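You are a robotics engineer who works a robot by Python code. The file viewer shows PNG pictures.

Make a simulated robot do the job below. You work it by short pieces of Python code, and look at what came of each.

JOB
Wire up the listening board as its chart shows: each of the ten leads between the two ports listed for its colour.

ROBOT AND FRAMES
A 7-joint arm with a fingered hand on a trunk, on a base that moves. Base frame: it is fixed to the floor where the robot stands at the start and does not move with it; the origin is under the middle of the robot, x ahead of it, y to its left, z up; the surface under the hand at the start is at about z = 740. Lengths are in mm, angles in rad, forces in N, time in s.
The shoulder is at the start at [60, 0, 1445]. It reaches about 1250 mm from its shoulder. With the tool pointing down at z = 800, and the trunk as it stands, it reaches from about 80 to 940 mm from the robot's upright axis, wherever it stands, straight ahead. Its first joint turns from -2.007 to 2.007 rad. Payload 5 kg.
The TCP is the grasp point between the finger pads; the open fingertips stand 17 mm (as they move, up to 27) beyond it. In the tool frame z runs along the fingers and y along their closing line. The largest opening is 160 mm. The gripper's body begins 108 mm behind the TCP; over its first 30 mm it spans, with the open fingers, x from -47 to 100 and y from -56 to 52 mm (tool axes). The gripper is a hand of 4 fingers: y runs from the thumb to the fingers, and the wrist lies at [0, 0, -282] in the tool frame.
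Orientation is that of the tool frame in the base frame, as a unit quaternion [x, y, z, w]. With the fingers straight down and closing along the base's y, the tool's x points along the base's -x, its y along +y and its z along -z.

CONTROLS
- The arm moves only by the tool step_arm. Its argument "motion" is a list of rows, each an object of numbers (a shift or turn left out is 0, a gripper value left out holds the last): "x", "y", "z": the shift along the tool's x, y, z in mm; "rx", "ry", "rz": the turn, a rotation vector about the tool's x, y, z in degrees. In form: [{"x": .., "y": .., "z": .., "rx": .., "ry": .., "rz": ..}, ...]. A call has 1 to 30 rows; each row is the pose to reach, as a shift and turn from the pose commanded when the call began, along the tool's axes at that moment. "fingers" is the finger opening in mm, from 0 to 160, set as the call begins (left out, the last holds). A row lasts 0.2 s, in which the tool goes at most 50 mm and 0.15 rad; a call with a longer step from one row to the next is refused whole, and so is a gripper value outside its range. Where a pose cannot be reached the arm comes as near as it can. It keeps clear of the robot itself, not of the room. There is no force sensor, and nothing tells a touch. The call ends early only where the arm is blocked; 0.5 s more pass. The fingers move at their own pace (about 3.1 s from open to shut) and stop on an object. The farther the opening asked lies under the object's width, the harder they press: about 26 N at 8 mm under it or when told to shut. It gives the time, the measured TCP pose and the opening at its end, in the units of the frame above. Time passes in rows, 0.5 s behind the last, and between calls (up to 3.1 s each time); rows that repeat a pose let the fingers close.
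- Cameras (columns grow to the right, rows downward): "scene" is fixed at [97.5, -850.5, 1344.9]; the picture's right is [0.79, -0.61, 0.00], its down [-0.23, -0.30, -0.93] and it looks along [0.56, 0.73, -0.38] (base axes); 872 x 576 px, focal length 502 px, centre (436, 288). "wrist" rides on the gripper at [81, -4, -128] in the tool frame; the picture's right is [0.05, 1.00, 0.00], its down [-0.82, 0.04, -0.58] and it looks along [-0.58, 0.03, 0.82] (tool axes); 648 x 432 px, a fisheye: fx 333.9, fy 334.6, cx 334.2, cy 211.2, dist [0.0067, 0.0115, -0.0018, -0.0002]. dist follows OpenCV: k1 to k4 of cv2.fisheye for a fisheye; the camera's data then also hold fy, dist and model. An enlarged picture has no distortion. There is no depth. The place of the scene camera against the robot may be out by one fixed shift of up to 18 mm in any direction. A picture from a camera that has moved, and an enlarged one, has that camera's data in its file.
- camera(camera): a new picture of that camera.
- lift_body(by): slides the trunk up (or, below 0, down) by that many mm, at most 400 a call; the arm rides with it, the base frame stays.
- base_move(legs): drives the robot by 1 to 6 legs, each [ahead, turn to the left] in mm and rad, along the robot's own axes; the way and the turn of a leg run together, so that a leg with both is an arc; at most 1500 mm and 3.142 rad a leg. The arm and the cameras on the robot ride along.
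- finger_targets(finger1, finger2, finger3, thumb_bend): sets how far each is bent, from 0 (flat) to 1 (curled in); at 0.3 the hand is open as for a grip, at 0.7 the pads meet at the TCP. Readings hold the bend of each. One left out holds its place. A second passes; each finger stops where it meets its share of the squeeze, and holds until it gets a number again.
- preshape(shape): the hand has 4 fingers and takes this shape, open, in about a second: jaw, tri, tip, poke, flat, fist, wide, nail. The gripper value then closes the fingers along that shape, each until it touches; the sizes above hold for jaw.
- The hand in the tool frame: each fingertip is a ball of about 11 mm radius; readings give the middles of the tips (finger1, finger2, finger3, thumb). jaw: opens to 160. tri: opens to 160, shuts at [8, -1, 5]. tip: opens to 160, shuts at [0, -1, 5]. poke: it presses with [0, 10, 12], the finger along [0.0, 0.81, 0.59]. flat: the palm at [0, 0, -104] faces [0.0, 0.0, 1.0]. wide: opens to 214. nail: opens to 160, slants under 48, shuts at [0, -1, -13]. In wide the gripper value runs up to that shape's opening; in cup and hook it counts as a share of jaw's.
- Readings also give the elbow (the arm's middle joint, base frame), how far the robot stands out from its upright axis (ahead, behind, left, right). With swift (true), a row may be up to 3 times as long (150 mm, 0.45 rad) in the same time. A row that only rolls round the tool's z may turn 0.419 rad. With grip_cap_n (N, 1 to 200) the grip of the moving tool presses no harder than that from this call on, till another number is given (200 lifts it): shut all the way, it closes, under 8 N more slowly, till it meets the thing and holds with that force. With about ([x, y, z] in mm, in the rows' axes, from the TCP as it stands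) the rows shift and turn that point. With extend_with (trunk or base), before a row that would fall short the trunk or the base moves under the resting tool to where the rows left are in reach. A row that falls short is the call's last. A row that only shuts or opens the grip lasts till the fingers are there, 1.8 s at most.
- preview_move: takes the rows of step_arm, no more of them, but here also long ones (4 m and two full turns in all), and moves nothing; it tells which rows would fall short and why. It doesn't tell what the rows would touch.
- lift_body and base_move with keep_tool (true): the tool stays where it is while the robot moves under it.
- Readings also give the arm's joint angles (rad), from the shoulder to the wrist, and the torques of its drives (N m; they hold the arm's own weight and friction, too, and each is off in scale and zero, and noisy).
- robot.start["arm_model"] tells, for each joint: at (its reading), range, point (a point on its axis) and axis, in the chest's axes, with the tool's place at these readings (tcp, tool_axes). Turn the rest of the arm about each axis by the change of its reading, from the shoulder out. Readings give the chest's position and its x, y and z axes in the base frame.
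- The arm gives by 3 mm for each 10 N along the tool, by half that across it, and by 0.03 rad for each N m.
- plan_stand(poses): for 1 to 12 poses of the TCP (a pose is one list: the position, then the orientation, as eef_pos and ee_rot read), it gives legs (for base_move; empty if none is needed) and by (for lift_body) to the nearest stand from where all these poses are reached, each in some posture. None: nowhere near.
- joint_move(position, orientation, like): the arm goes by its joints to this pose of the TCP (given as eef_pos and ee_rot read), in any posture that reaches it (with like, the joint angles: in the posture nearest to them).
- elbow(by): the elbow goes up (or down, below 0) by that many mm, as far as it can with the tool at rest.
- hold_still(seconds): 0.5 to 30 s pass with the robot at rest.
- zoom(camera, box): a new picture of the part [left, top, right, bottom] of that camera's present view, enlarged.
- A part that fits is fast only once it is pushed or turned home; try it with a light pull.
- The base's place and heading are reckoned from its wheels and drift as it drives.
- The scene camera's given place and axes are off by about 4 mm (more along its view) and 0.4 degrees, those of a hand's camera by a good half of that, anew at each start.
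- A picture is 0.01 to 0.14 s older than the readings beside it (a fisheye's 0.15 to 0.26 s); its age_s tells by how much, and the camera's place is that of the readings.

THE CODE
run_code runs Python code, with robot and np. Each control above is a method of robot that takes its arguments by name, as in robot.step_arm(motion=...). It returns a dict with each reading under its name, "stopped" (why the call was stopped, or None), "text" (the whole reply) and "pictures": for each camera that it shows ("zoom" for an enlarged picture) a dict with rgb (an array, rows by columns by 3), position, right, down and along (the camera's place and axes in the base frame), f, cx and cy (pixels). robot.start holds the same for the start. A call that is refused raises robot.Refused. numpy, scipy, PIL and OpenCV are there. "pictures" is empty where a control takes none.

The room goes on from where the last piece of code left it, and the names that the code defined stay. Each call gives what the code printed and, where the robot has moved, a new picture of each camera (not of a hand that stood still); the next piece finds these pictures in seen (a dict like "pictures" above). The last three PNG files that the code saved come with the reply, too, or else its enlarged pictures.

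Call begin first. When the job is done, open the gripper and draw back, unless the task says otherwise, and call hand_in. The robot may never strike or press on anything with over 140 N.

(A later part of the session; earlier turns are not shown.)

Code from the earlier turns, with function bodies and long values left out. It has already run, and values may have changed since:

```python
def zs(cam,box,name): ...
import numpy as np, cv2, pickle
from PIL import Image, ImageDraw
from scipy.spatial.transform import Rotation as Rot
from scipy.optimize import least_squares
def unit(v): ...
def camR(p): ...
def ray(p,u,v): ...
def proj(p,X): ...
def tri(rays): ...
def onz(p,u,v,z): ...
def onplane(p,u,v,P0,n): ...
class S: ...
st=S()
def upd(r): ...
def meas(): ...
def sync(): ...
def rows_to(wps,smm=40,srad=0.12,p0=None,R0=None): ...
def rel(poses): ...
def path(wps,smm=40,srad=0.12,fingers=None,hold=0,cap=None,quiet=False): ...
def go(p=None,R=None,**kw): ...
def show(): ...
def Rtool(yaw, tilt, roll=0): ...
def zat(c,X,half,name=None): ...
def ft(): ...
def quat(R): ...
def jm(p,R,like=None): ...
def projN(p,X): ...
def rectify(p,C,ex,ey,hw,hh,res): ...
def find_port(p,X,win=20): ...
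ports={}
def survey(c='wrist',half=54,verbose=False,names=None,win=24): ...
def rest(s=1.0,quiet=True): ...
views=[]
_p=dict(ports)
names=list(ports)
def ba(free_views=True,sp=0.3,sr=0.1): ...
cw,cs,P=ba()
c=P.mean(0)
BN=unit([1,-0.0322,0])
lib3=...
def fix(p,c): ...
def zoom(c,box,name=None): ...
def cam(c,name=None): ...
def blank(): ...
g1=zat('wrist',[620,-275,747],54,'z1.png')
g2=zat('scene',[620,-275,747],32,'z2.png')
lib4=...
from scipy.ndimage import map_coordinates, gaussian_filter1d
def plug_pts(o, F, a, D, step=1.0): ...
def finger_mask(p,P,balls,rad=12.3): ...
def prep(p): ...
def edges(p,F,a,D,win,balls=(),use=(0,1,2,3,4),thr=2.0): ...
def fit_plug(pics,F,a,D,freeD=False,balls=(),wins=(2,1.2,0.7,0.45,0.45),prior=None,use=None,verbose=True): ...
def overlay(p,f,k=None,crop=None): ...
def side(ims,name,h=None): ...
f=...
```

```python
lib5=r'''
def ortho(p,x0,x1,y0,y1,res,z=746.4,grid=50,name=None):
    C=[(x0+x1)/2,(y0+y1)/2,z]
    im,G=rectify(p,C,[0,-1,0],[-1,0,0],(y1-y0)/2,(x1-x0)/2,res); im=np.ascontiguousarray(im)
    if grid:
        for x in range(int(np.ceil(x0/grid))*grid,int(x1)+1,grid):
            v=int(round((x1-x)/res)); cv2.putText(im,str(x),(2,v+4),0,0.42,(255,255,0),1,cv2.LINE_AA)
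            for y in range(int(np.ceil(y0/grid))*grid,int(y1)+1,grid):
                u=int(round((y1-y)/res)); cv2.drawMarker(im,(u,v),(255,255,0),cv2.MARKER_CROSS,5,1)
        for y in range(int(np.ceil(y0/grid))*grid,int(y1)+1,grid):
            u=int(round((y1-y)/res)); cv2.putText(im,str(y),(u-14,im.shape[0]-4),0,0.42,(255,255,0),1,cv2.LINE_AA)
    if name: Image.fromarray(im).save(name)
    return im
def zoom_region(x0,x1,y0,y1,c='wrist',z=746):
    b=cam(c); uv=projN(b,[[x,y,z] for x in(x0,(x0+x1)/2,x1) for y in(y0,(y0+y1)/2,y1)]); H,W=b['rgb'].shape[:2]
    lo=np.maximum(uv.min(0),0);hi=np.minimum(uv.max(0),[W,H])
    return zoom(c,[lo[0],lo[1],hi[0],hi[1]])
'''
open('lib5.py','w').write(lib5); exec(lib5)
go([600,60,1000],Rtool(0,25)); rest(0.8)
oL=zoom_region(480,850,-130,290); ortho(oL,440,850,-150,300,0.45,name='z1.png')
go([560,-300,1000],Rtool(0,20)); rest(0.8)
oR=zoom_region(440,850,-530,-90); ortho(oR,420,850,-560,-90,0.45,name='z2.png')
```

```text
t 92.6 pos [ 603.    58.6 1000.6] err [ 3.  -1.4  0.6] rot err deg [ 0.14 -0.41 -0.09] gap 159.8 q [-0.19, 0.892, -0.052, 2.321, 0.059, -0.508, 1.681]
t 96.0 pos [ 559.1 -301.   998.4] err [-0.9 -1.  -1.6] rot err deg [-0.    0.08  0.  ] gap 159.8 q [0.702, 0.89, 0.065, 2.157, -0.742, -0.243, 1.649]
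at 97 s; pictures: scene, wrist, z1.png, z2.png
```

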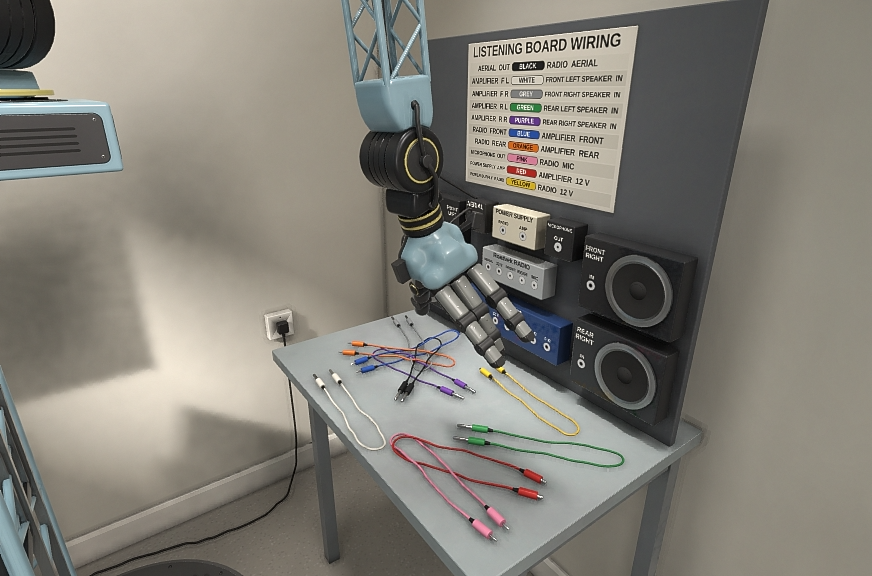

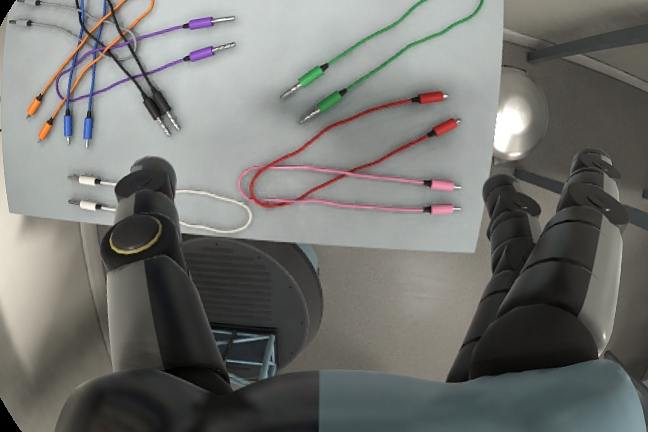

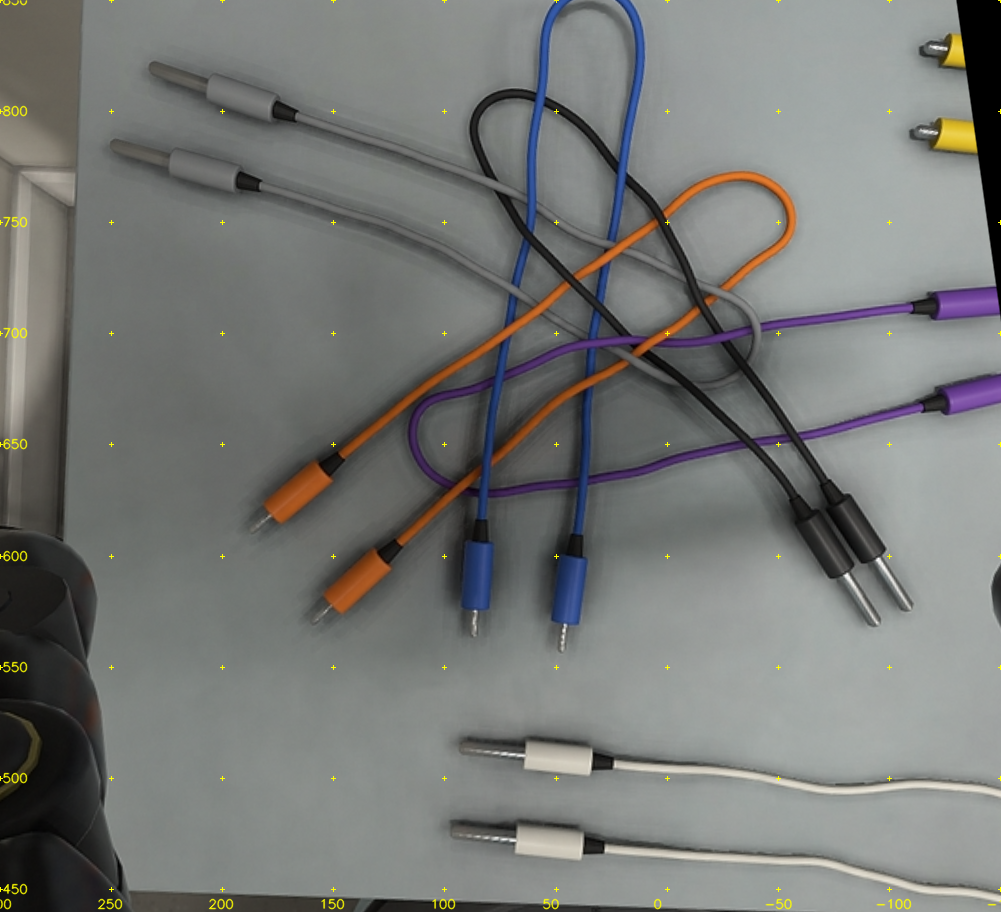

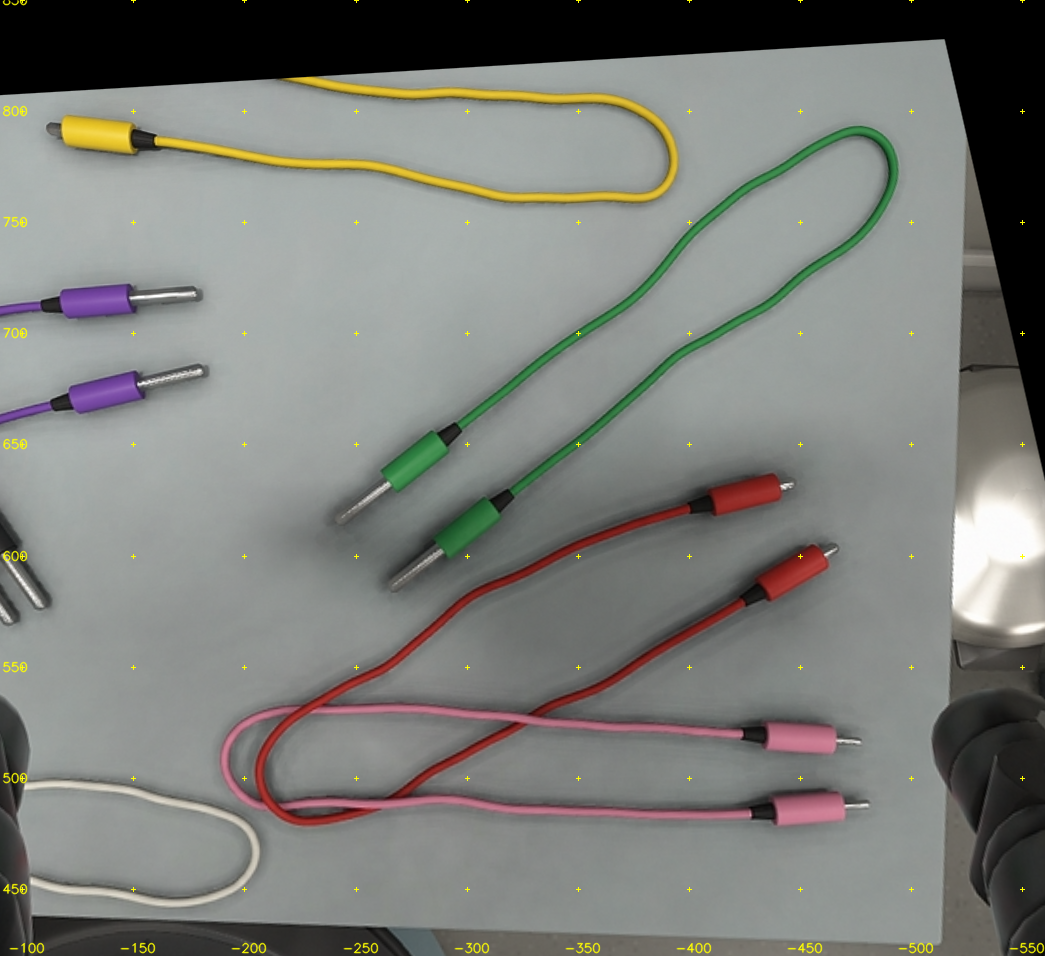

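```python
def hd(yaw): return np.array([np.cos(np.radians(yaw)),np.sin(np.radians(yaw)),0])
go([560,-420,850],Rtool(0,30),fingers=20,hold=4); rest(2); cam('wrist'); cam('scene'); ft()
ims=[]
for F,yaw,D in [([517,-466,746.4],-93,[6.4,30,1.75,14]),([631,-440,746.4],-78,[6.4,30,2.75,9])]:
    a=zat('wrist',F,54); b=zat('scene',F,32)
    f=fit_plug([a,b],F,hd(yaw),D,freeD=True,wins=(3,2,1.5,1.2,0.7,0.45,0.45)); ims+=[overlay(a,f,0),overlay(b,f,1)]
side(ims[:2],'z1.png');side(ims[2:],'z2.png')
```

```text
t 99.1 pos [ 560.5 -420.6  850.1] err [ 0.5 -0.6  0.1] rot err deg [ 0.25 -0.02 -0.05] gap 43.1 q [0.892, 1.25, 0.033, 1.843, -0.927, -0.469, 1.621]
tip 20.2 [0.01, 0.65, 0.01, 0.65] [[29.7, 124.9, -13.9], [-0.2, 20.4, 5.8], [-30.9, 125.3, -15.4], [-0.6, -22.0, 3.9]]
F [ 517.4  -464.02  744.48] yaw -94.1 pitch 1.2 D [ 6.48 31.79  0.55 13.47] inl [[40, 35, 13, 0, 5], [48, 17, 0, 13, 0]]
F [ 628.29 -438.55  756.32] yaw -77.9 pitch 3.4 D [ 6.12 28.87  1.1   7.64] inl [[31, 35, 13, 13, 5], [2, 7, 0, 3, 3]]
at 101 s; pictures: scene, wrist, z1.png, z2.png
```

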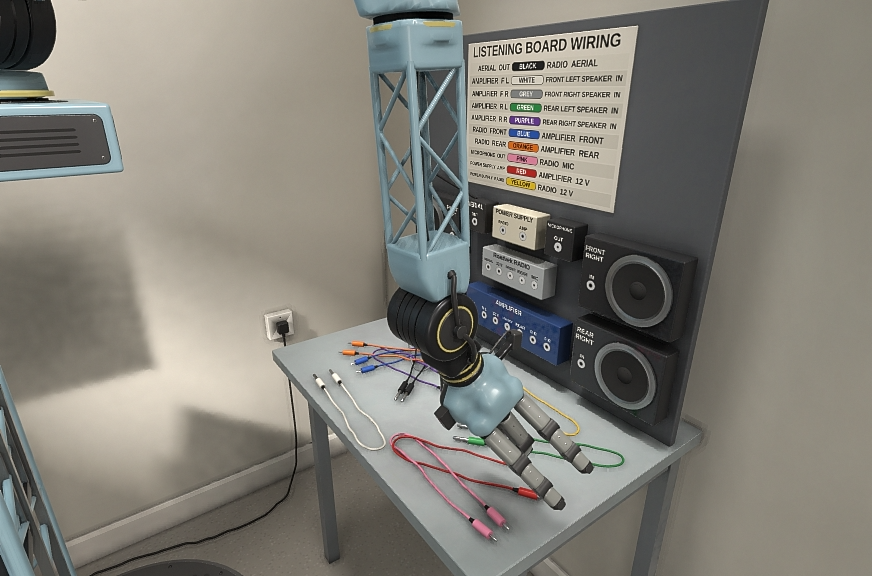

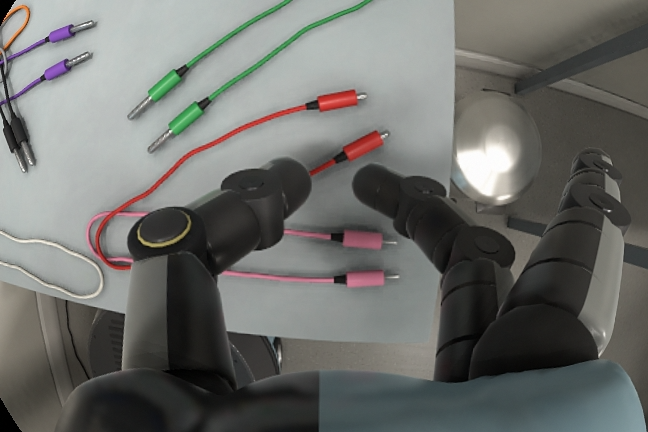

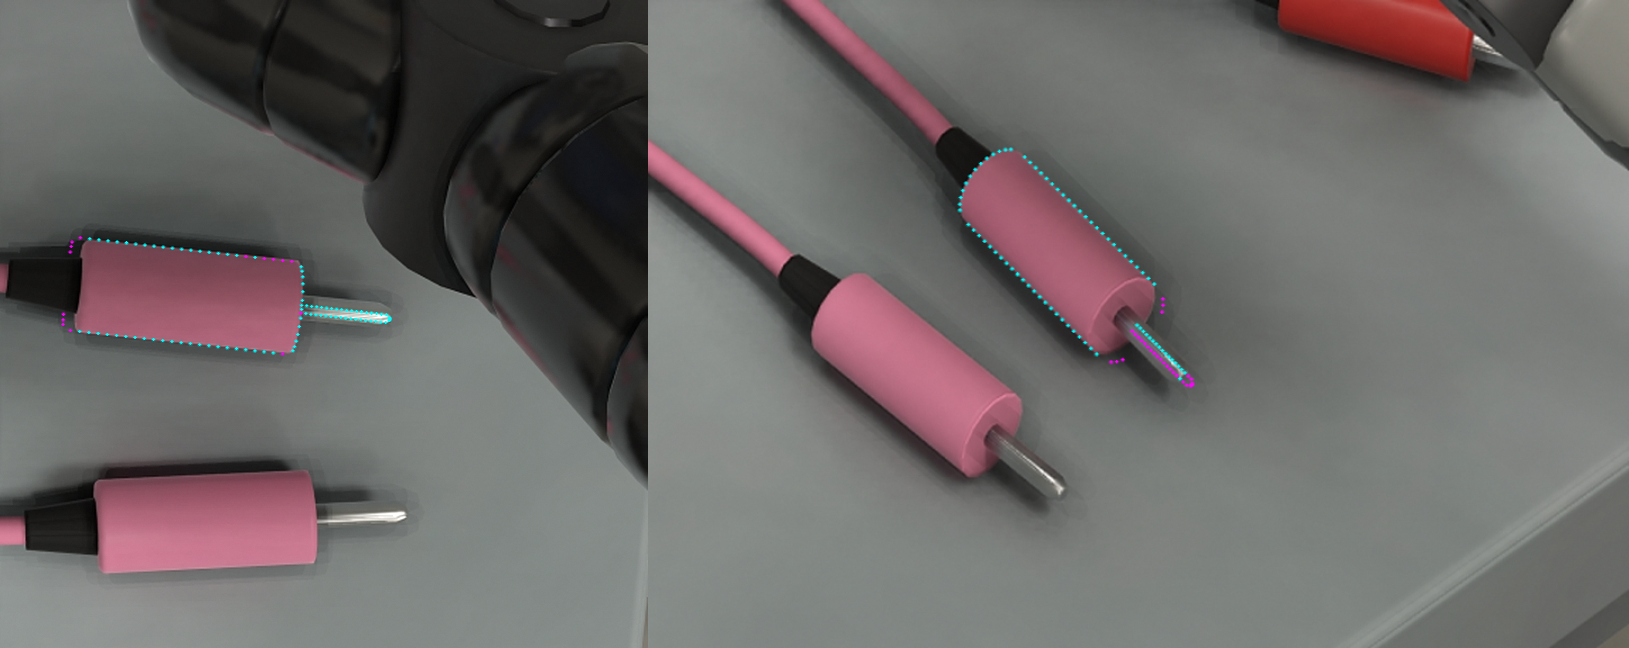

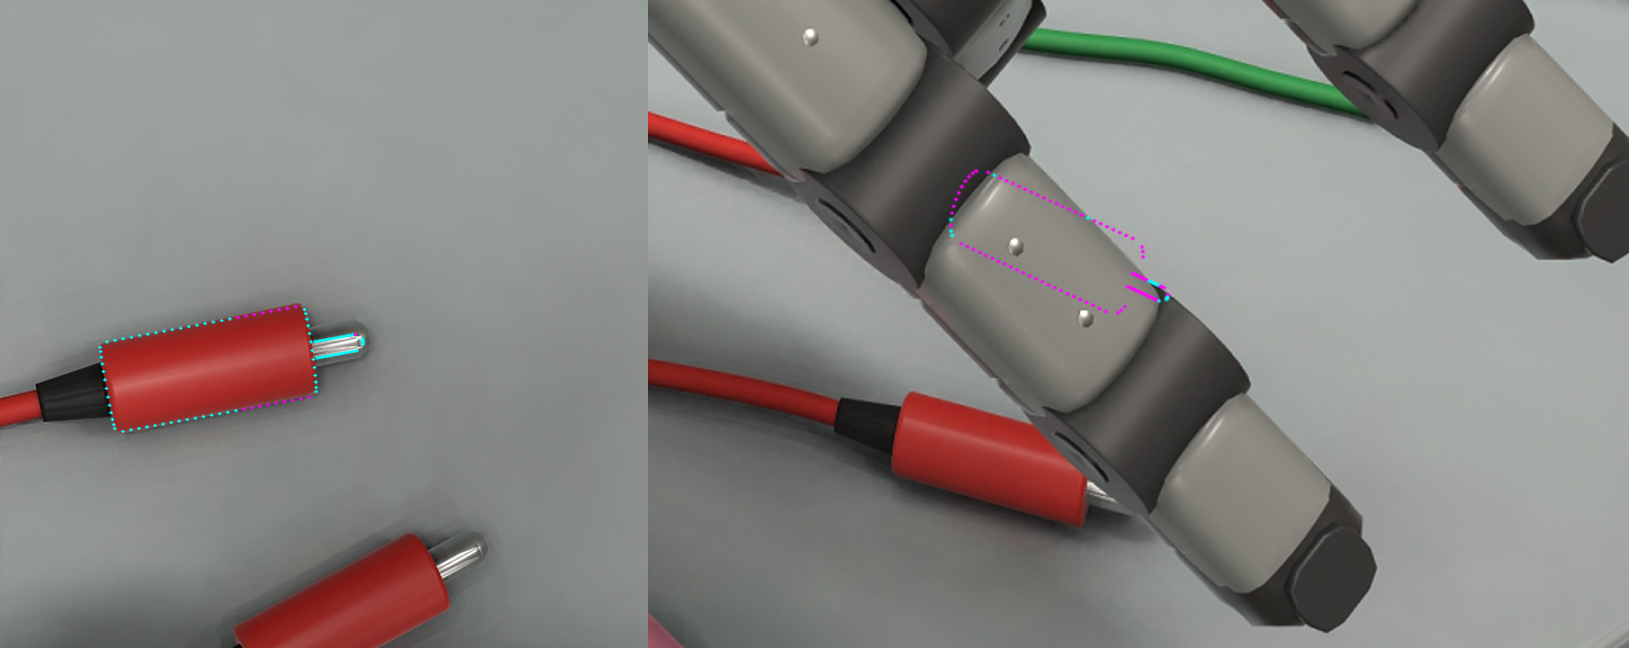

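```python
PT=np.array([0,-1.3,4.8])
DJ=[6.42,30,3.15,30];DR=[6.42,30,1.75,12];DB=[6.42,30,2.75,8]
def pinch():
    p,R=meas(); return p+R@PT
def tips():
    p,R=meas(); return np.array(st.last['fingertips'])@R.T+p
def gop(X,R=None,**kw):
    R=st.R if R is None else R
    return go(np.array(X,float)-R@PT,R,**kw)
R=Rtool(0,45,-4)
gop([600,-300,900],R); gop([745,-200,790],R); gop([745,-200,760],R,smm=15); rest(0.6)
for z in (758,756,755,754,753,752,751,750):
    gop([745,-200,z],quiet=True); rest(0.5); p,Rm=meas()
    print(z,pinch(),'tips z',tips()[:,2],np.degrees(Rot.from_matrix(Rm@st.R.T).as_rotvec()),st.last['joint torques'],st.last['fingertips'][1],st.last['fingertips'][3])
    if z==754: cam('scene'); zat('scene',[735,-250,755],45,'z1.png')
zat('scene',[735,-250,755],45,'z2.png')
gop([745,-200,790])
```

```text
t 102.4 pos [ 597.9 -301.4  904.3] err [ 1.29 -0.34  0.82] rot err deg [-0.17  0.03 -0.12] gap 20.3 q [0.717, 1.229, 0.014, 2.098, -0.539, -0.934, 1.321]
t 104.0 pos [ 739.8 -199.1  794. ] err [-1.81  1.96  0.52] rot err deg [-0.02 -0.18 -0.17] gap 20.3 q [0.485, 1.45, 0.122, 1.759, -0.264, -0.817, 1.285]
t 104.9 pos [ 742.3 -200.3  761.6] err [ 0.69  0.76 -1.88] rot err deg [ 0.04 -0.18 -0.02] gap 20.3 q [0.487, 1.511, 0.122, 1.696, -0.274, -0.813, 1.283]
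758 [ 745.01 -197.34  757.43] tips z [800.31 758.09 758.51 756.21] [ 0.04 -0.18 -0.02] [-0.73, -42.82, 4.25, -1.16, -0.32, -1.61, -0.32] [-0.2, 20.4, 5.8] [-0.6, -22.0, 3.9]
756 [ 744.12 -199.64  756.84] tips z [799.65 757.48 757.73 755.64] [ 0.08 -0.33 -0.12] [-0.95, -41.23, 4.15, -0.4, -0.49, -1.13, -0.28] [-0.2, 20.4, 5.8] [-0.6, -22.0, 3.9]
755 [ 744.02 -199.64  756.85] tips z [799.31 757.43 757.42 755.69] [ 0.24 -0.29 -0.18] [0.0, -38.84, 3.34, -0.36, -0.23, -0.43, -0.32] [-0.2, 20.4, 5.8] [-0.6, -22.0, 3.9]
754 [ 744.42 -199.13  756.45] tips z [798.7  756.99 756.77 755.33] [ 0.34 -0.33 -0.14] [-0.73, -37.86, 3.63, -0.82, -0.17, -0.18, -0.33] [-0.2, 20.4, 5.8] [-0.6, -22.0, 3.9]
753 [ 744.11 -199.62  756.75] tips z [799.08 757.3  757.19 755.62] [ 0.3  -0.29 -0.04] [-2.38, -35.8, 3.08, -0.11, -0.29, 0.16, -0.49] [-0.2, 20.4, 5.8] [-0.6, -22.0, 3.9]
752 [ 745.12 -200.21  757.66] tips z [799.79 758.18 757.77 756.52] [ 0.4  -0.43  0.01] [-1.47, -35.19, 3.32, -0.61, -0.17, 0.69, -0.46] [-0.2, 20.4, 5.8] [0.0, -22.7, 4.5]
751 [ 745.23 -200.51  757.57] tips z [799.48 758.04 757.38 756.47] [ 0.51 -0.54  0.06] [-1.02, -34.65, 1.86, -0.04, -0.13, 0.95, -0.48] [-0.2, 20.4, 5.8] [0.0, -22.7, 4.5]
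750 [ 744.94 -200.21  757.68] tips z [799.52 758.14 757.3  756.6 ] [ 0.55 -0.69 -0.04] [-0.32, -32.11, 0.5, 1.44, 0.19, 1.65, -0.52] [-0.2, 20.4, 5.8] [0.0, -22.7, 4.5]
t 114.1 pos [ 739.9 -201.4  791.5] err [-1.71 -0.34 -1.98] rot err deg [ 0.04 -0.07 -0.02] gap 19.4 q [0.496, 1.452, 0.127, 1.758, -0.267, -0.808, 1.274]
at 114 s; pictures: scene, wrist, z1.png, z2.png
```

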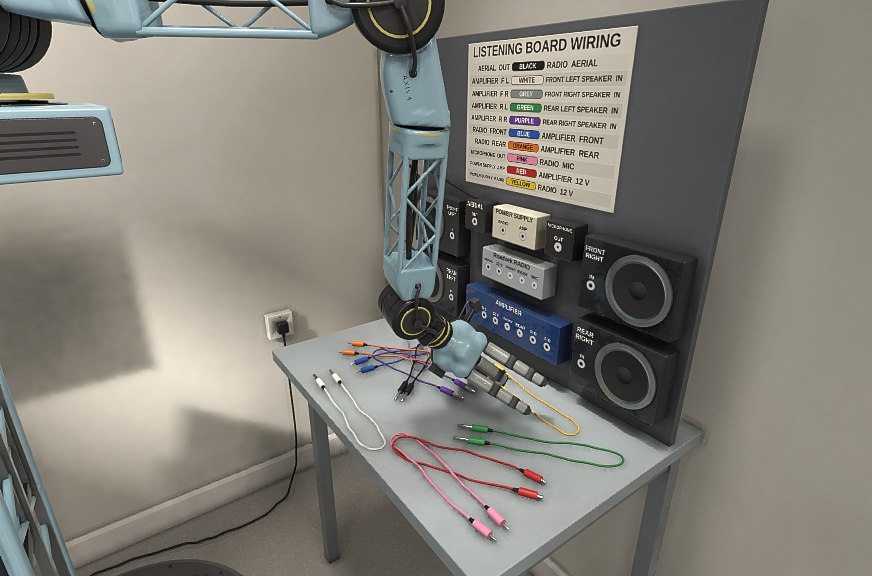

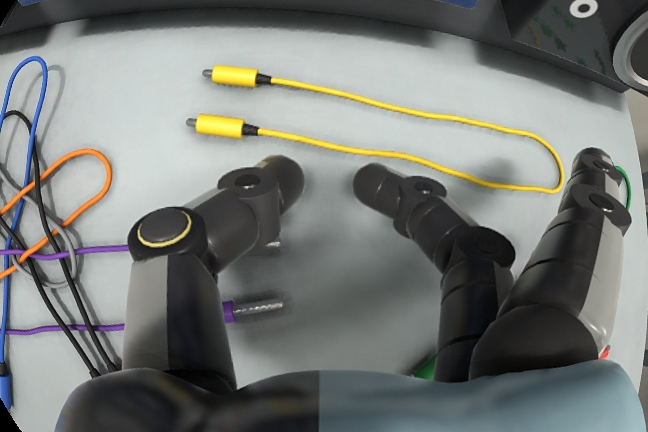

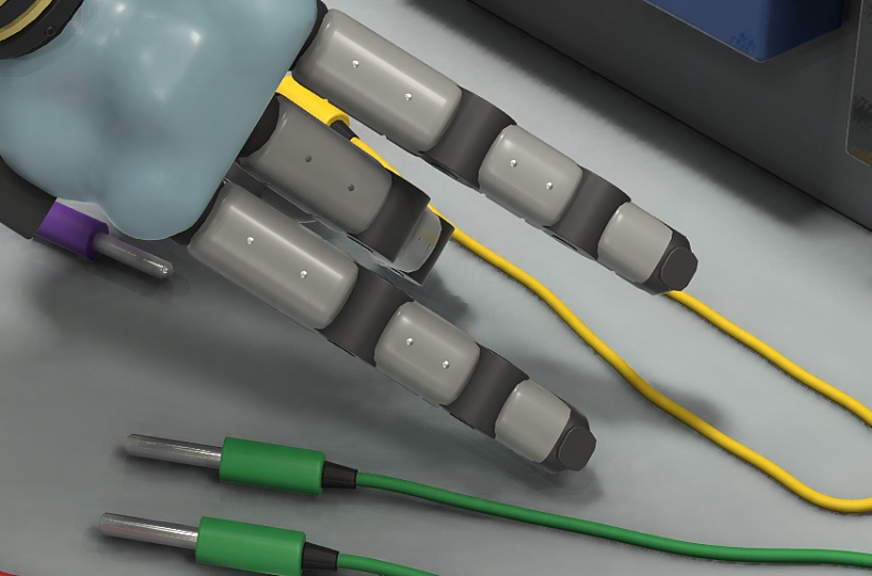

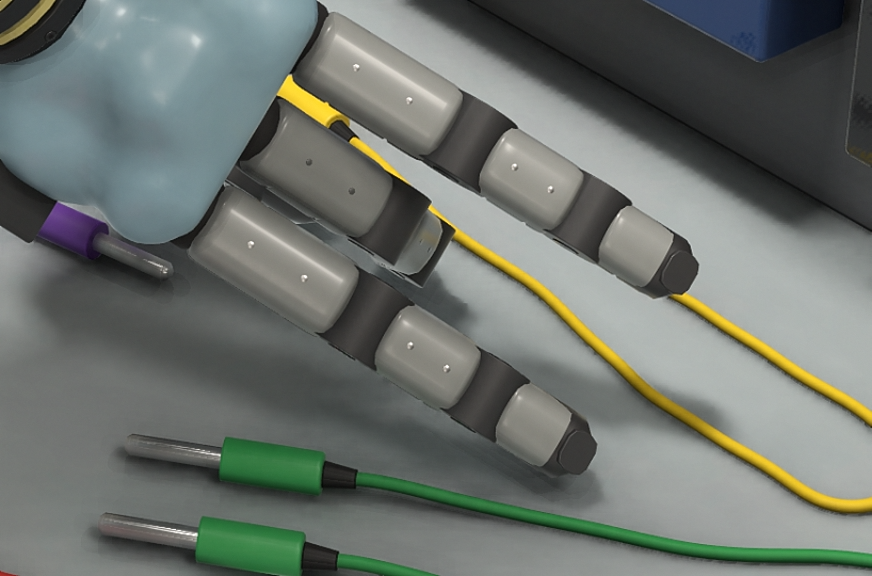

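```python
lib6=r'''
def yawof(a): return float(np.degrees(np.arctan2(a[1],a[0])))
def pitchof(a): return float(np.degrees(np.arcsin(a[2])))
def score(f): return sum(i[0]+2*i[2]+2*i[3]+0.4*i[1]+0.5*i[4] for i in f['inl'])
def balls():
    t=tips(); return [t[1],t[3]]
def loc_table(F0,yaw0,D,half=54,z=746.4,tight=True,starts=None,pics=None):
    F0=np.array([F0[0],F0[1],z]); a0=hd(yaw0); n0=np.cross([0,0,1],a0)
    if pics is None:
        cam('wrist'); pics=[zat('wrist',F0-a0*8,half)]
    pr=(lambda F,a:[(F[2]-z)/0.05,a[2]/0.003]) if tight else (lambda F,a:[(F[2]-z)/3,a[2]/0.1])
    best=None
    for da,dn in (starts or [(0,0),(2.5,0),(-2.5,0),(0,2.5),(0,-2.5)]):
        f=fit_plug(pics,F0+a0*da+n0*dn,a0,D,prior=pr,wins=(2.5,1.5,1.0,0.6,0.45),balls=balls(),verbose=False)
        if best is None or score(f)>score(best): best=f
    f=best; print('plug F',f['F'],'yaw %.1f pitch %.1f'%(yawof(f['a']),pitchof(f['a'])),f['inl'])
    f['pics']=pics; f['ov']=overlay(pics[0],f,0); return f
def settle(X,R=None,tol=0.7,n=3,axes=(1,1,1),gain=0.8):
    # bring the measured pinch point to X
    for i in range(n):
        e=(np.array(X)-pinch())*np.array(axes)
        if np.linalg.norm(e)<tol: break
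        go(st.p+gain*e,quiet=True); rest(0.5)
    return np.array(X)-pinch()
def preview(wps):
    r=robot.preview_move(motion=rel(wps)); return r['text']
'''
open('lib6.py','w').write(lib6); exec(lib6)
gop([700,-170,850],Rtool(-30,45,-3),fingers=26)
gop([672,-133,800],Rtool(-76,45,-3)); rest(0.8)
f=loc_table([677,-152],-76,DJ); Image.fromarray(f['ov']).save('z1.png')
```

```text
t 115.6 pos [ 698.7 -170.3  852.2] err [ 2.2  -1.03 -1.26] rot err deg [ 0.13 -0.09  0.36] gap 26.0 q [0.36, 1.353, 0.222, 1.955, 0.401, -1.007, 1.304]
t 117.3 pos [ 669.4 -129.2  803.6] err [-0.69  0.78  0.14] rot err deg [ 0.02 -0.06 -0.35] gap 26.0 q [0.257, 1.518, 0.428, 1.635, 1.248, -1.189, 1.323]
plug F [ 675.3  -152.44  746.4 ] yaw -76.6 pitch 0.0 [[48, 26, 13, 4, 0]]
at 118 s; pictures: scene, wrist, z1.png
```

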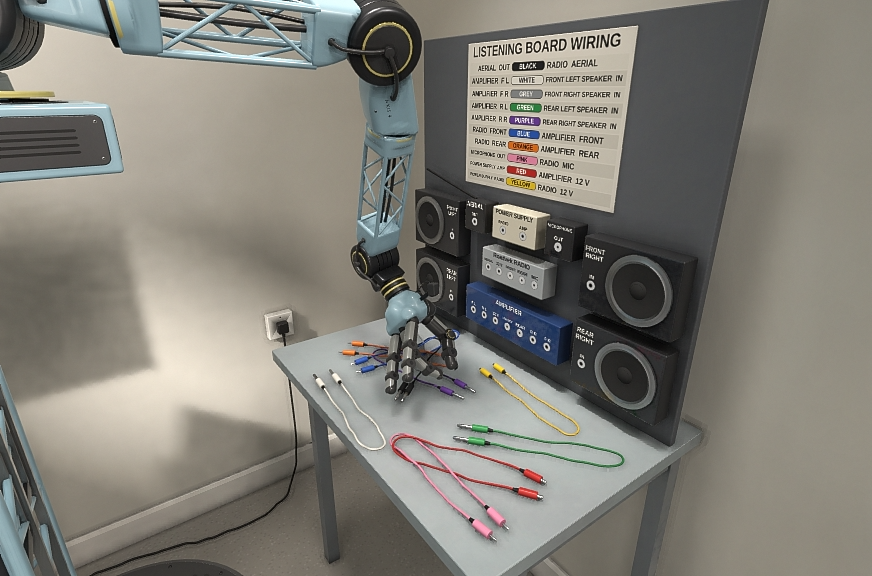

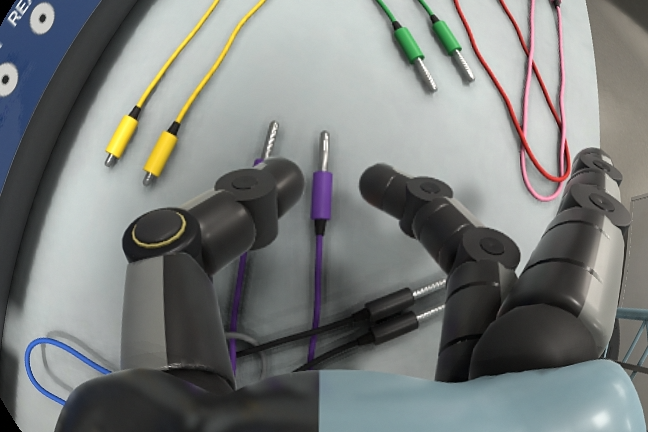

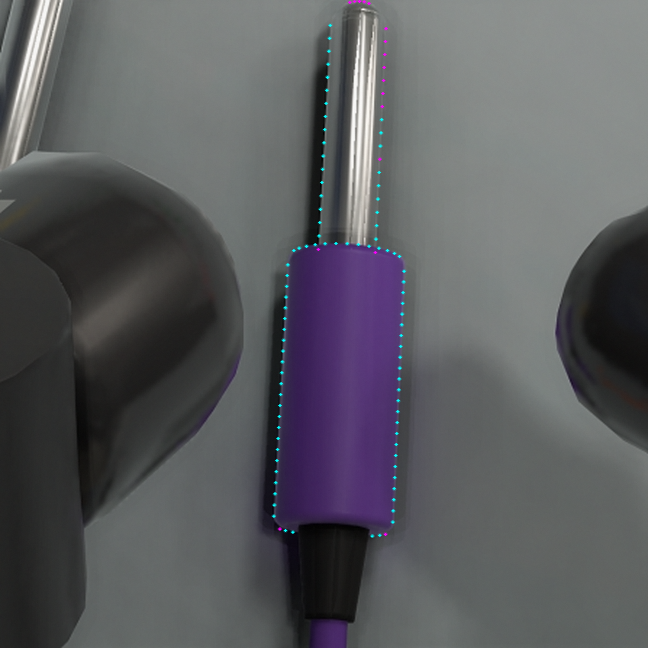

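```python
def down(f,s=19,tilt=45,roll=-3,gap=20,z=755.5,lat=0):
    a=unit([f['a'][0],f['a'][1],0]); X=f['F']-s*a+lat*np.cross([0,0,1],a); R=Rtool(yawof(a),tilt,roll)
    X[2]=z+8; gop(X,R,fingers=gap,smm=20,quiet=True); rest(0.6)
    e=settle(X); 
    go(st.p-[0,0,8],smm=4,quiet=True); rest(0.5); X[2]=z
    print('down err',pinch()-X,'tips z',tips()[:,2],'gap',st.last['finger_gap'])
    return X
X=down(f)
cam('wrist'); a1=zat('wrist',f['F']-10*f['a'],60)
go(fingers=0,hold=3); rest(0.5); ft(); print(pinch())
cam('wrist'); a2=zat('wrist',f['F']-10*f['a'],60)
go(st.p+[0,0,40],smm=8); rest(0.6); ft()
cam('wrist'); a3=zat('wrist',pinch()+10*f['a']-[0,0,9],60)
side([a1['rgb'],a2['rgb'],a3['rgb']],'z1.png',h=520)
cam('scene'); b3=zat('scene',pinch(),32,'z2.png')
```

```text
down err [-0.67 -1.07 -0.24] tips z [796.56 755.69 754.12 755.48] gap 20.1
t 125.7 pos [ 667.3 -131.7  761.7] err [-1.3  -0.32  2.13] rot err deg [-0.08  0.09 -0.03] gap 2.1 q [0.243, 1.595, 0.41, 1.55, 1.239, -1.171, 1.318]
tip 2.0 [0.23, 0.72, 0.15, 0.7] [[30.3, 99.3, 3.1], [-0.5, 6.1, 4.3], [-30.0, 109.1, -2.4], [0.0, -9.1, 0.1]]
[ 669.16 -134.75  758.34]
t 127.7 pos [ 669.2 -132.1  799.3] err [ 0.6  -0.72 -0.27] rot err deg [ 0.02 -0.12  0.06] gap 0.0 q [0.257, 1.524, 0.422, 1.628, 1.251, -1.182, 1.323]
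tip 0.0 [0.27, 0.72, 0.27, 0.71] [[30.3, 93.4, 4.5], [0.9, 5.0, 4.1], [-29.8, 93.9, 4.5], [0.6, -9.0, 2.1]]
at 128 s; pictures: scene, wrist, z1.png, z2.png
```

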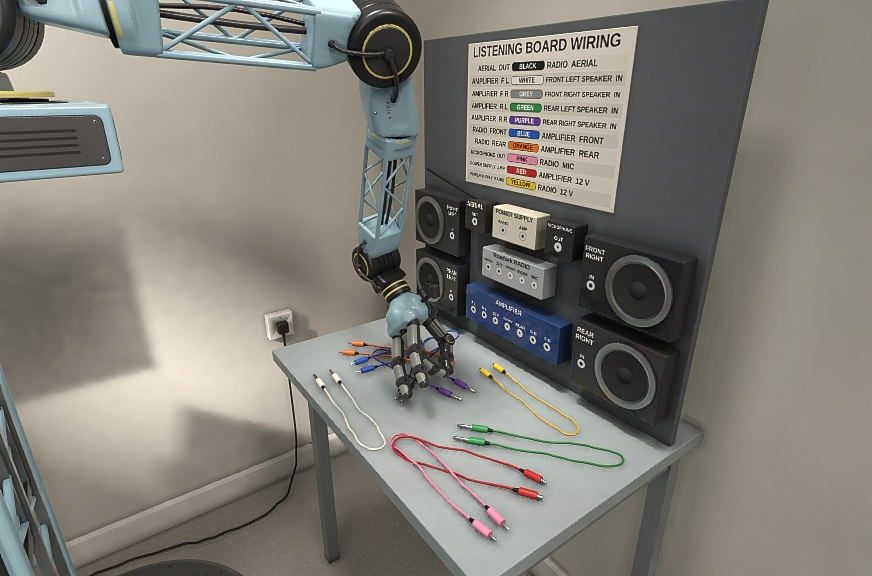

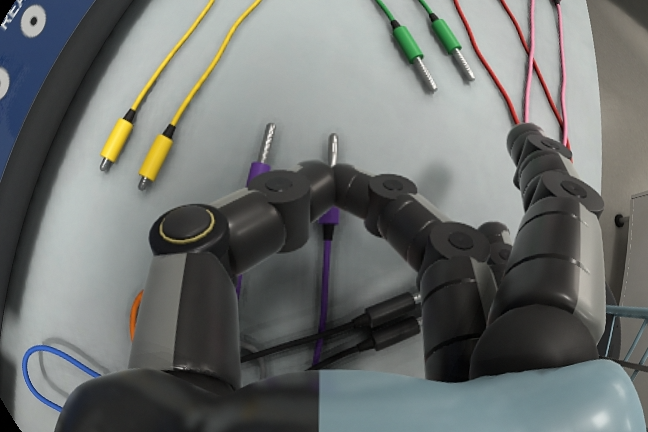

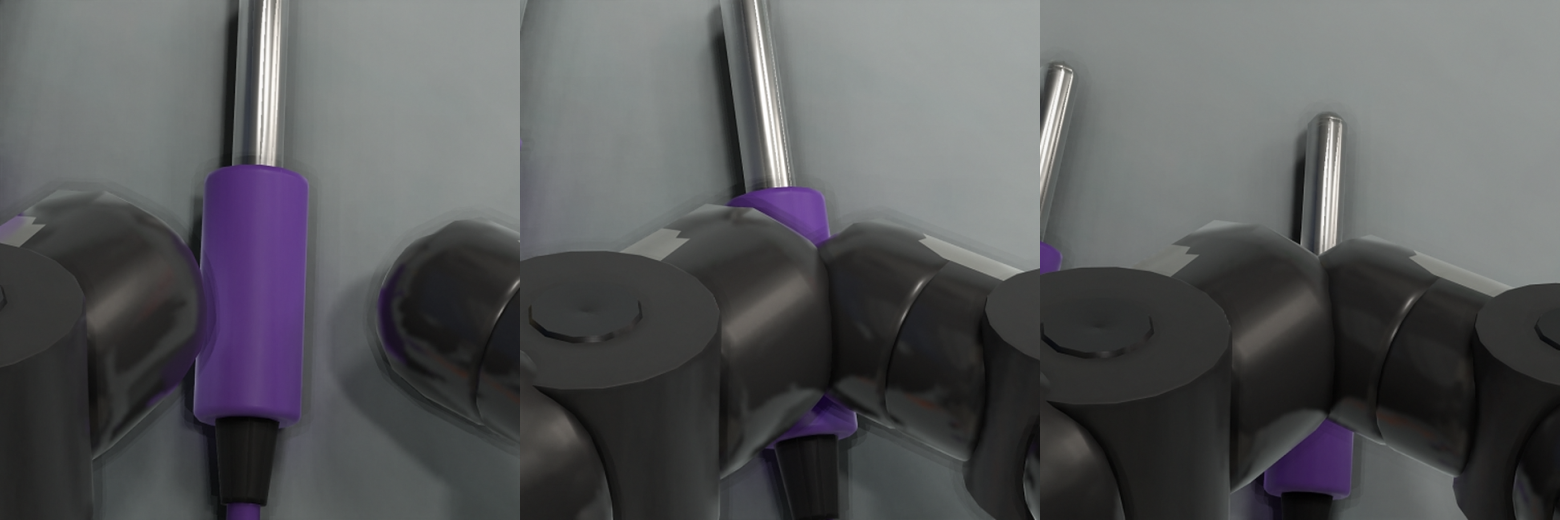

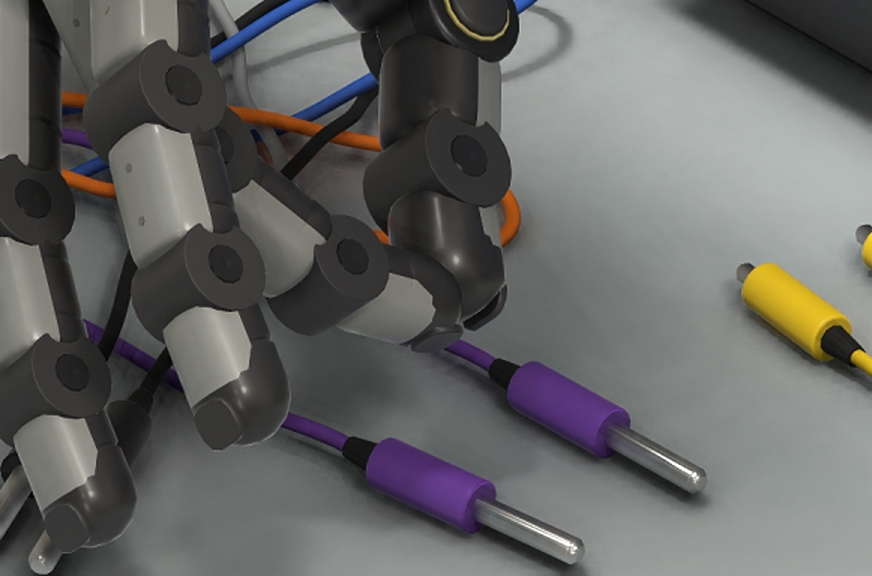

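```python
gop([640,-160,900],Rtool(-76,45,-3),fingers=20)
for g in (20,12,8,4,0,20):
    go(fingers=g,hold=6,quiet=True); rest(1); print(g,end=' '); ft()
upd(robot.finger_targets(finger1=0,finger3=0,finger2=0.7,thumb_bend=0.7)); ft(); rest(1); ft()
upd(robot.finger_targets(finger2=0.8,thumb_bend=0.8)); ft(); rest(1); ft()
print(st.last['text'])
go(fingers=20,hold=6,quiet=True); ft()
```

```text
t 129.4 pos [ 637.  -157.2  901.9] err [-1.09 -0.22 -1.56] rot err deg [ 0.14 -0.29  0.11] gap 19.6 q [0.332, 1.309, 0.442, 1.897, 1.248, -1.196, 1.365]
20 tip 20.5 [0.02, 0.65, 0.01, 0.65] [[30.3, 124.1, -14.3], [-0.2, 20.0, 5.6], [-29.9, 123.8, -14.7], [-0.5, -23.0, 4.3]]
12 tip 12.9 [0.02, 0.67, 0.01, 0.67] [[30.3, 122.4, -13.2], [0.1, 16.5, 5.8], [-30.5, 124.4, -14.8], [0.1, -19.2, 3.6]]
8 tip 7.3 [0.02, 0.68, 0.01, 0.68] [[30.0, 124.5, -15.0], [0.2, 13.7, 6.4], [-30.5, 124.4, -14.8], [-0.8, -16.9, 3.9]]
4 tip 3.8 [0.02, 0.69, 0.02, 0.69] [[30.0, 124.0, -14.6], [-0.6, 11.6, 6.8], [-29.9, 124.4, -13.6], [0.3, -15.3, 3.9]]
0 tip 0.0 [0.27, 0.71, 0.27, 0.7] [[29.5, 95.4, 3.8], [0.8, 6.8, 6.0], [-29.4, 94.4, 4.5], [-0.8, -10.5, 3.2]]
20 tip 19.4 [0.02, 0.65, 0.01, 0.65] [[30.1, 124.0, -14.9], [-0.4, 19.9, 6.5], [-29.5, 125.1, -15.0], [0.2, -22.7, 4.4]]
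fingers 129.6 [0.0, 0.7, 0.0, 0.7] [[29.6, 125.3, -17.5], [-0.1, 10.4, 7.9], [-30.4, 125.4, -15.4], [0.2, -12.9, 3.4]]
fingers 129.5 [0.0, 0.7, 0.0, 0.7] [[29.6, 125.3, -17.5], [-0.6, 11.4, 6.4], [-30.4, 125.4, -15.4], [0.2, -12.9, 3.4]]
fingers 121.2 [0.0, 0.7, 0.0, 0.73] [[29.6, 125.3, -17.5], [-0.1, 12.4, 4.7], [-30.4, 125.4, -15.4], [0.2, -5.9, 0.1]]
fingers 121.2 [0.0, 0.7, 0.0, 0.73] [[29.6, 125.3, -17.5], [-0.1, 12.4, 4.7], [-30.4, 125.4, -15.4], [0.2, -5.9, 0.1]]
t: 150.6
eef_pos: [636.9, -157.6, 901.6]
ee_rot: [0.733, -0.562, 0.288, 0.253]
finger_gap: 121.2
shape: fingers
bend: [0.0, 0.7, 0.0, 0.73]
fingertips: [[29.6, 125.3, -17.5], [-0.1, 12.4, 4.7], [-30.4, 125.4, -15.4], [0.2, -5.9, 0.1]]
joint angles: [0.332, 1.311, 0.442, 1.894, 1.251, -1.199, 1.363]
joint torques: [-0.76, -41.17, 7.79, -0.62, -0.33, -1.57, -0.27]
elbow: [534.9, -145.0, 1522.9]
trunk travel left (down, up): [-788.0, 202.0]
robot x, y, heading: [1.8, 1.3, 0.004]
stands out: [700.0, 310.0, 350.0, 350.0]
chest position: [0.8, 0.4, 1431.2]
chest axes: [[1.0, 0.0, -0.0001], [0.0, 1.0, 0.0], [0.0001, 0.0, 1.0]]
tip 19.9 [0.02, 0.65, 0.01, 0.65] [[29.0, 123.7, -14.9], [-0.2, 19.6, 6.4], [-30.0, 124.7, -15.5], [0.0, -21.6, 4.2]]
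at 152 s; pictures: scene, wrist
```

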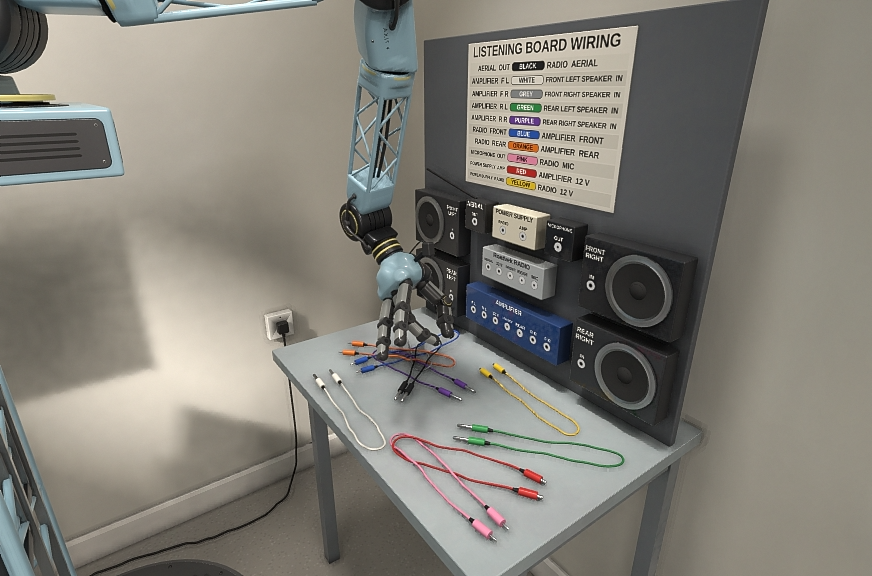

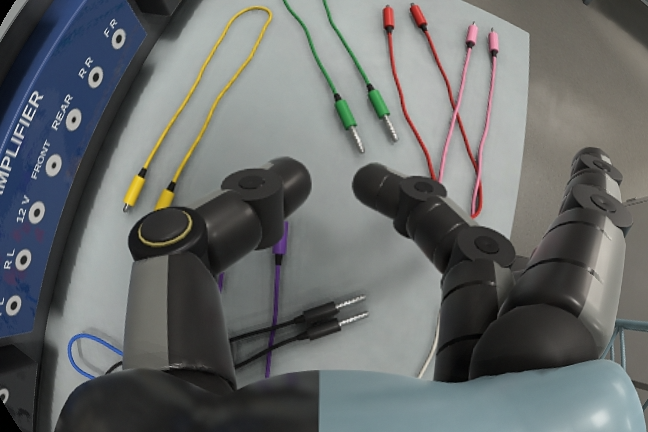

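```python
path([([600,-250,1100],Rtool(-20,20)),([480,-400,1200],Rtool(50,0)),([450,-430,1200],Rtool(50,-15))],fingers=12); rest(1); ft()
def toolview(c,name=None,half=45,plane='yz',res=0.12,C0=(0,0,-10)):
    cam(c); p,R=meas(); C=p+R@np.array(C0,float); b=st.pics[c]
    hp=half*b['f']/np.linalg.norm(C-b['position'])*1.2
    z=zat(c,C,hp)
    ex,ey=(R[:,1],R[:,2]) if plane=='yz' else (R[:,0],R[:,2])
    im,G=rectify(z,C,ex,ey,half,half*0.75,res); im=np.ascontiguousarray(np.clip(im*1.6,0,255).astype(np.uint8))
    c1=C0[1] if plane=='yz' else C0[0]
    for u in range(-100,101,10):
        for v in range(-100,101,10):
            cv2.drawMarker(im,(int((u-c1+half)/res),int((v-C0[2]+half*.75)/res)),(255,0,0) if u==0 or v==0 else (255,255,0),cv2.MARKER_CROSS,5,1)
    if name: Image.fromarray(im).save(name)
    return im
i1=toolview('scene','z1.png',half=55)
upd(robot.preshape(shape='nail')); go(fingers=12,hold=12,quiet=True); rest(1); ft()
i2=toolview('scene','z2.png',half=55)
```

```text
t 157.2 pos [ 450.5 -428.8 1199.7] err [ 0.5  1.2 -0.3] rot err deg [-0.   -0.15  0.25] gap 11.5 q [0.394, 0.571, -0.386, 2.042, -0.101, 0.557, 0.058]
tip 11.5 [0.05, 0.67, 0.03, 0.67] [[30.2, 118.6, -9.5], [-0.3, 16.5, 6.2], [-30.4, 121.7, -11.3], [0.1, -18.7, 4.3]]
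nail 11.7 [0.02, 0.72, 0.01, 0.58] [[30.1, 123.9, -15.3], [-0.2, 16.4, -11.4], [-29.9, 125.4, -14.8], [-0.4, -19.3, -13.3]]
at 166 s; pictures: scene, wrist, z1.png, z2.png
```

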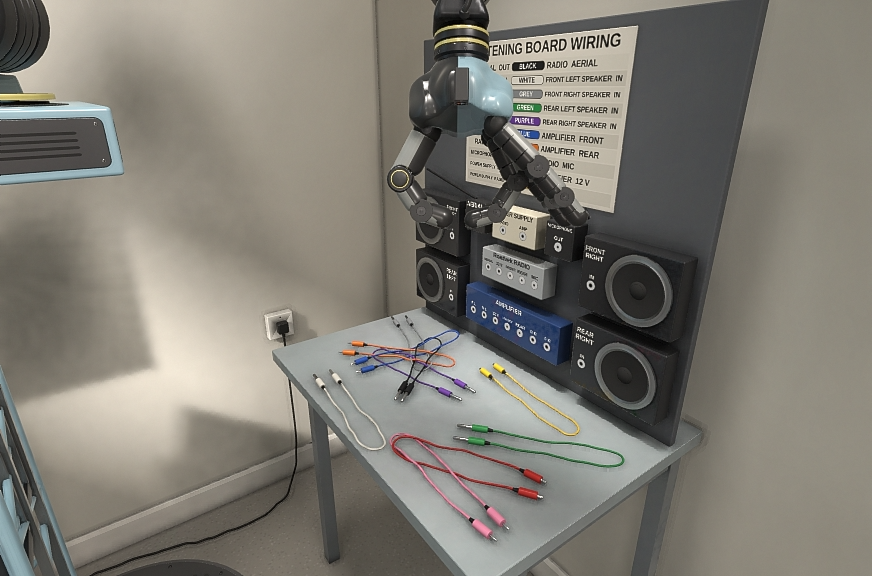

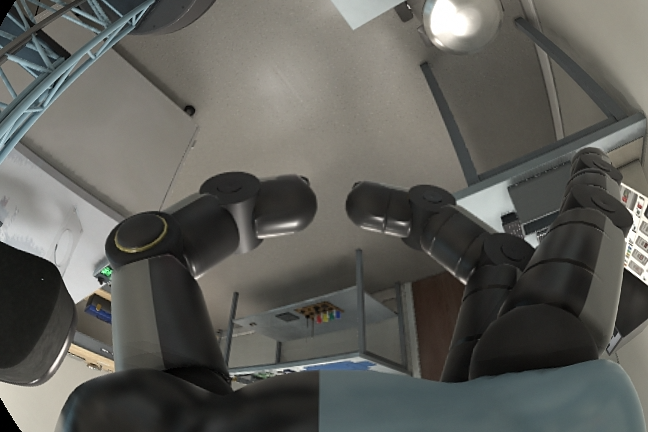

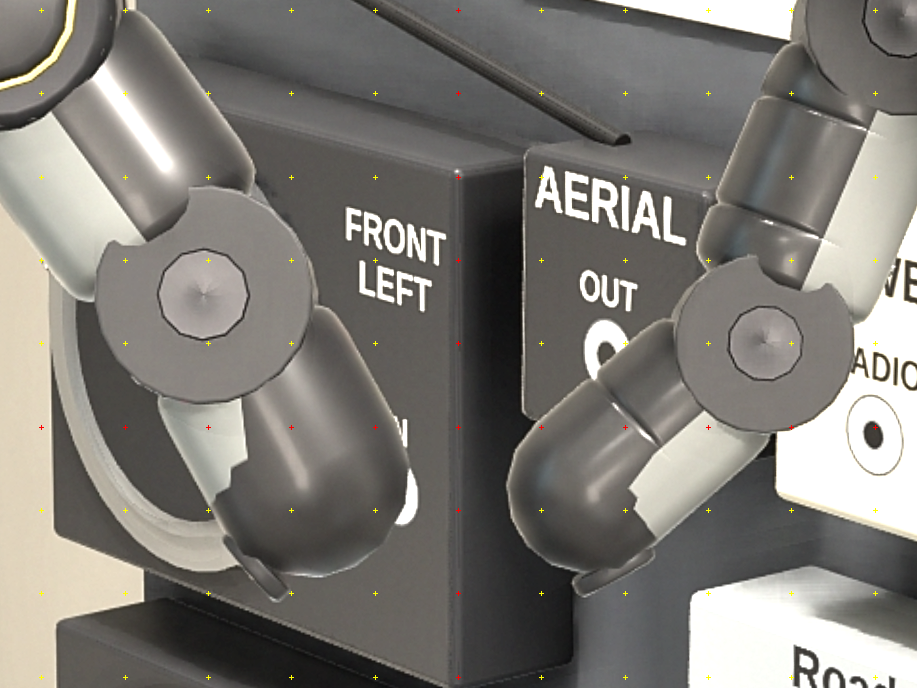

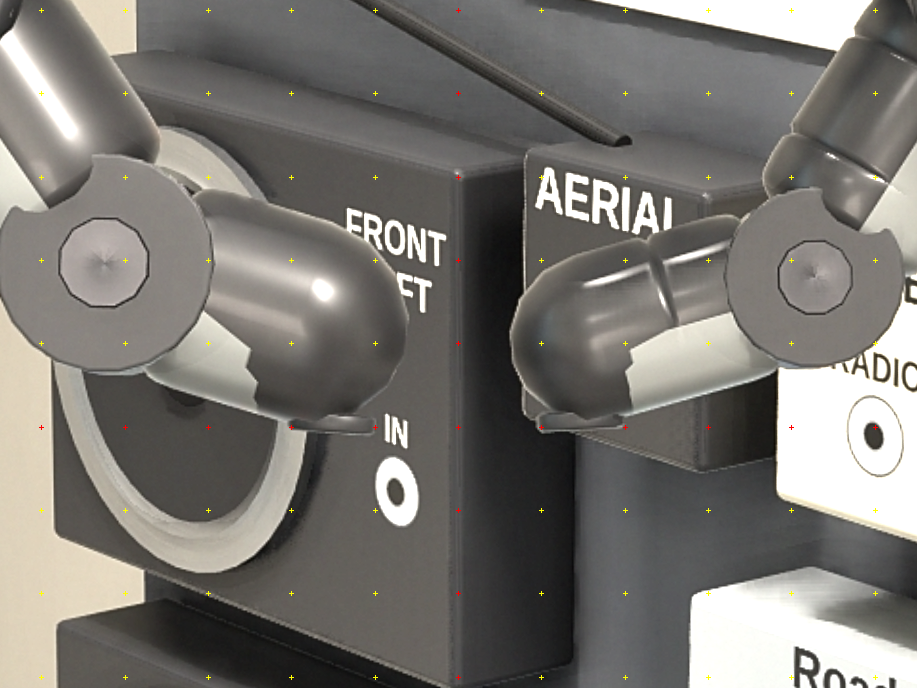

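```python
upd(robot.preshape(shape='tip'))
path([([480,-400,1200],Rtool(50,0)),([600,-250,1050],Rtool(0,40))],fingers=22)
gop([672,-133,790],Rtool(-76,45,-3)); rest(0.8)
f=loc_table([676,-152],-76,DJ); Image.fromarray(f['ov']).save('z1.png')
PT=np.array([0,-0.3,5.0])
X=down(f,gap=22,z=754.5,roll=-3)
cam('wrist'); a1=zat('wrist',f['F']-10*f['a'],60)
cam('scene'); b1=zat('scene',pinch(),24)
upd(robot.finger_targets(finger1=0,finger3=0,finger2=0.75,thumb_bend=0.75)); ft(); rest(0.5); ft(); print(pinch(),tips()[:,2])
cam('wrist'); a2=zat('wrist',f['F']-10*f['a'],60)
b2=zat('scene',pinch(),24)
side([a1['rgb'],a2['rgb']],'z1.png',h=520); side([b1['rgb'],b2['rgb']],'z2.png',h=520)
```

```text
t 170.1 pos [ 599.8 -248.  1049.1] err [-0.2  2.  -0.9] rot err deg [0.07 0.01 0.15] gap 21.3 q [1.428, 1.218, 0.888, 2.309, 0.337, -0.579, 0.086]
t 173.9 pos [ 671.1 -130.7  793.5] err [ 1.01 -0.72  0.04] rot err deg [-0.09  0.28 -0.15] gap 22.6 q [0.583, 1.775, 0.824, 1.614, 0.895, -1.571, 1.1]
plug F [ 670.68 -153.86  746.39] yaw -76.5 pitch 0.1 [[29, 12, 12, 5, 0]]
down err [-1.69  0.94  1.98] tips z [798.19 757.43 755.53 756.11] gap 22.7
fingers 126.5 [0.0, 0.71, 0.0, 0.69] [[30.6, 126.1, -16.3], [-0.9, 9.8, 2.9], [-29.6, 127.6, -16.7], [-0.1, -10.2, 0.7]]
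fingers 126.5 [0.0, 0.71, 0.0, 0.69] [[30.6, 126.1, -16.3], [-0.9, 9.8, 2.9], [-29.6, 127.6, -16.7], [-0.1, -10.2, 0.7]]
[ 664.73 -134.15  756.19] [799.56 757.55 757.04 758.6 ]
at 181 s; pictures: scene, wrist, z1.png, z2.png
```

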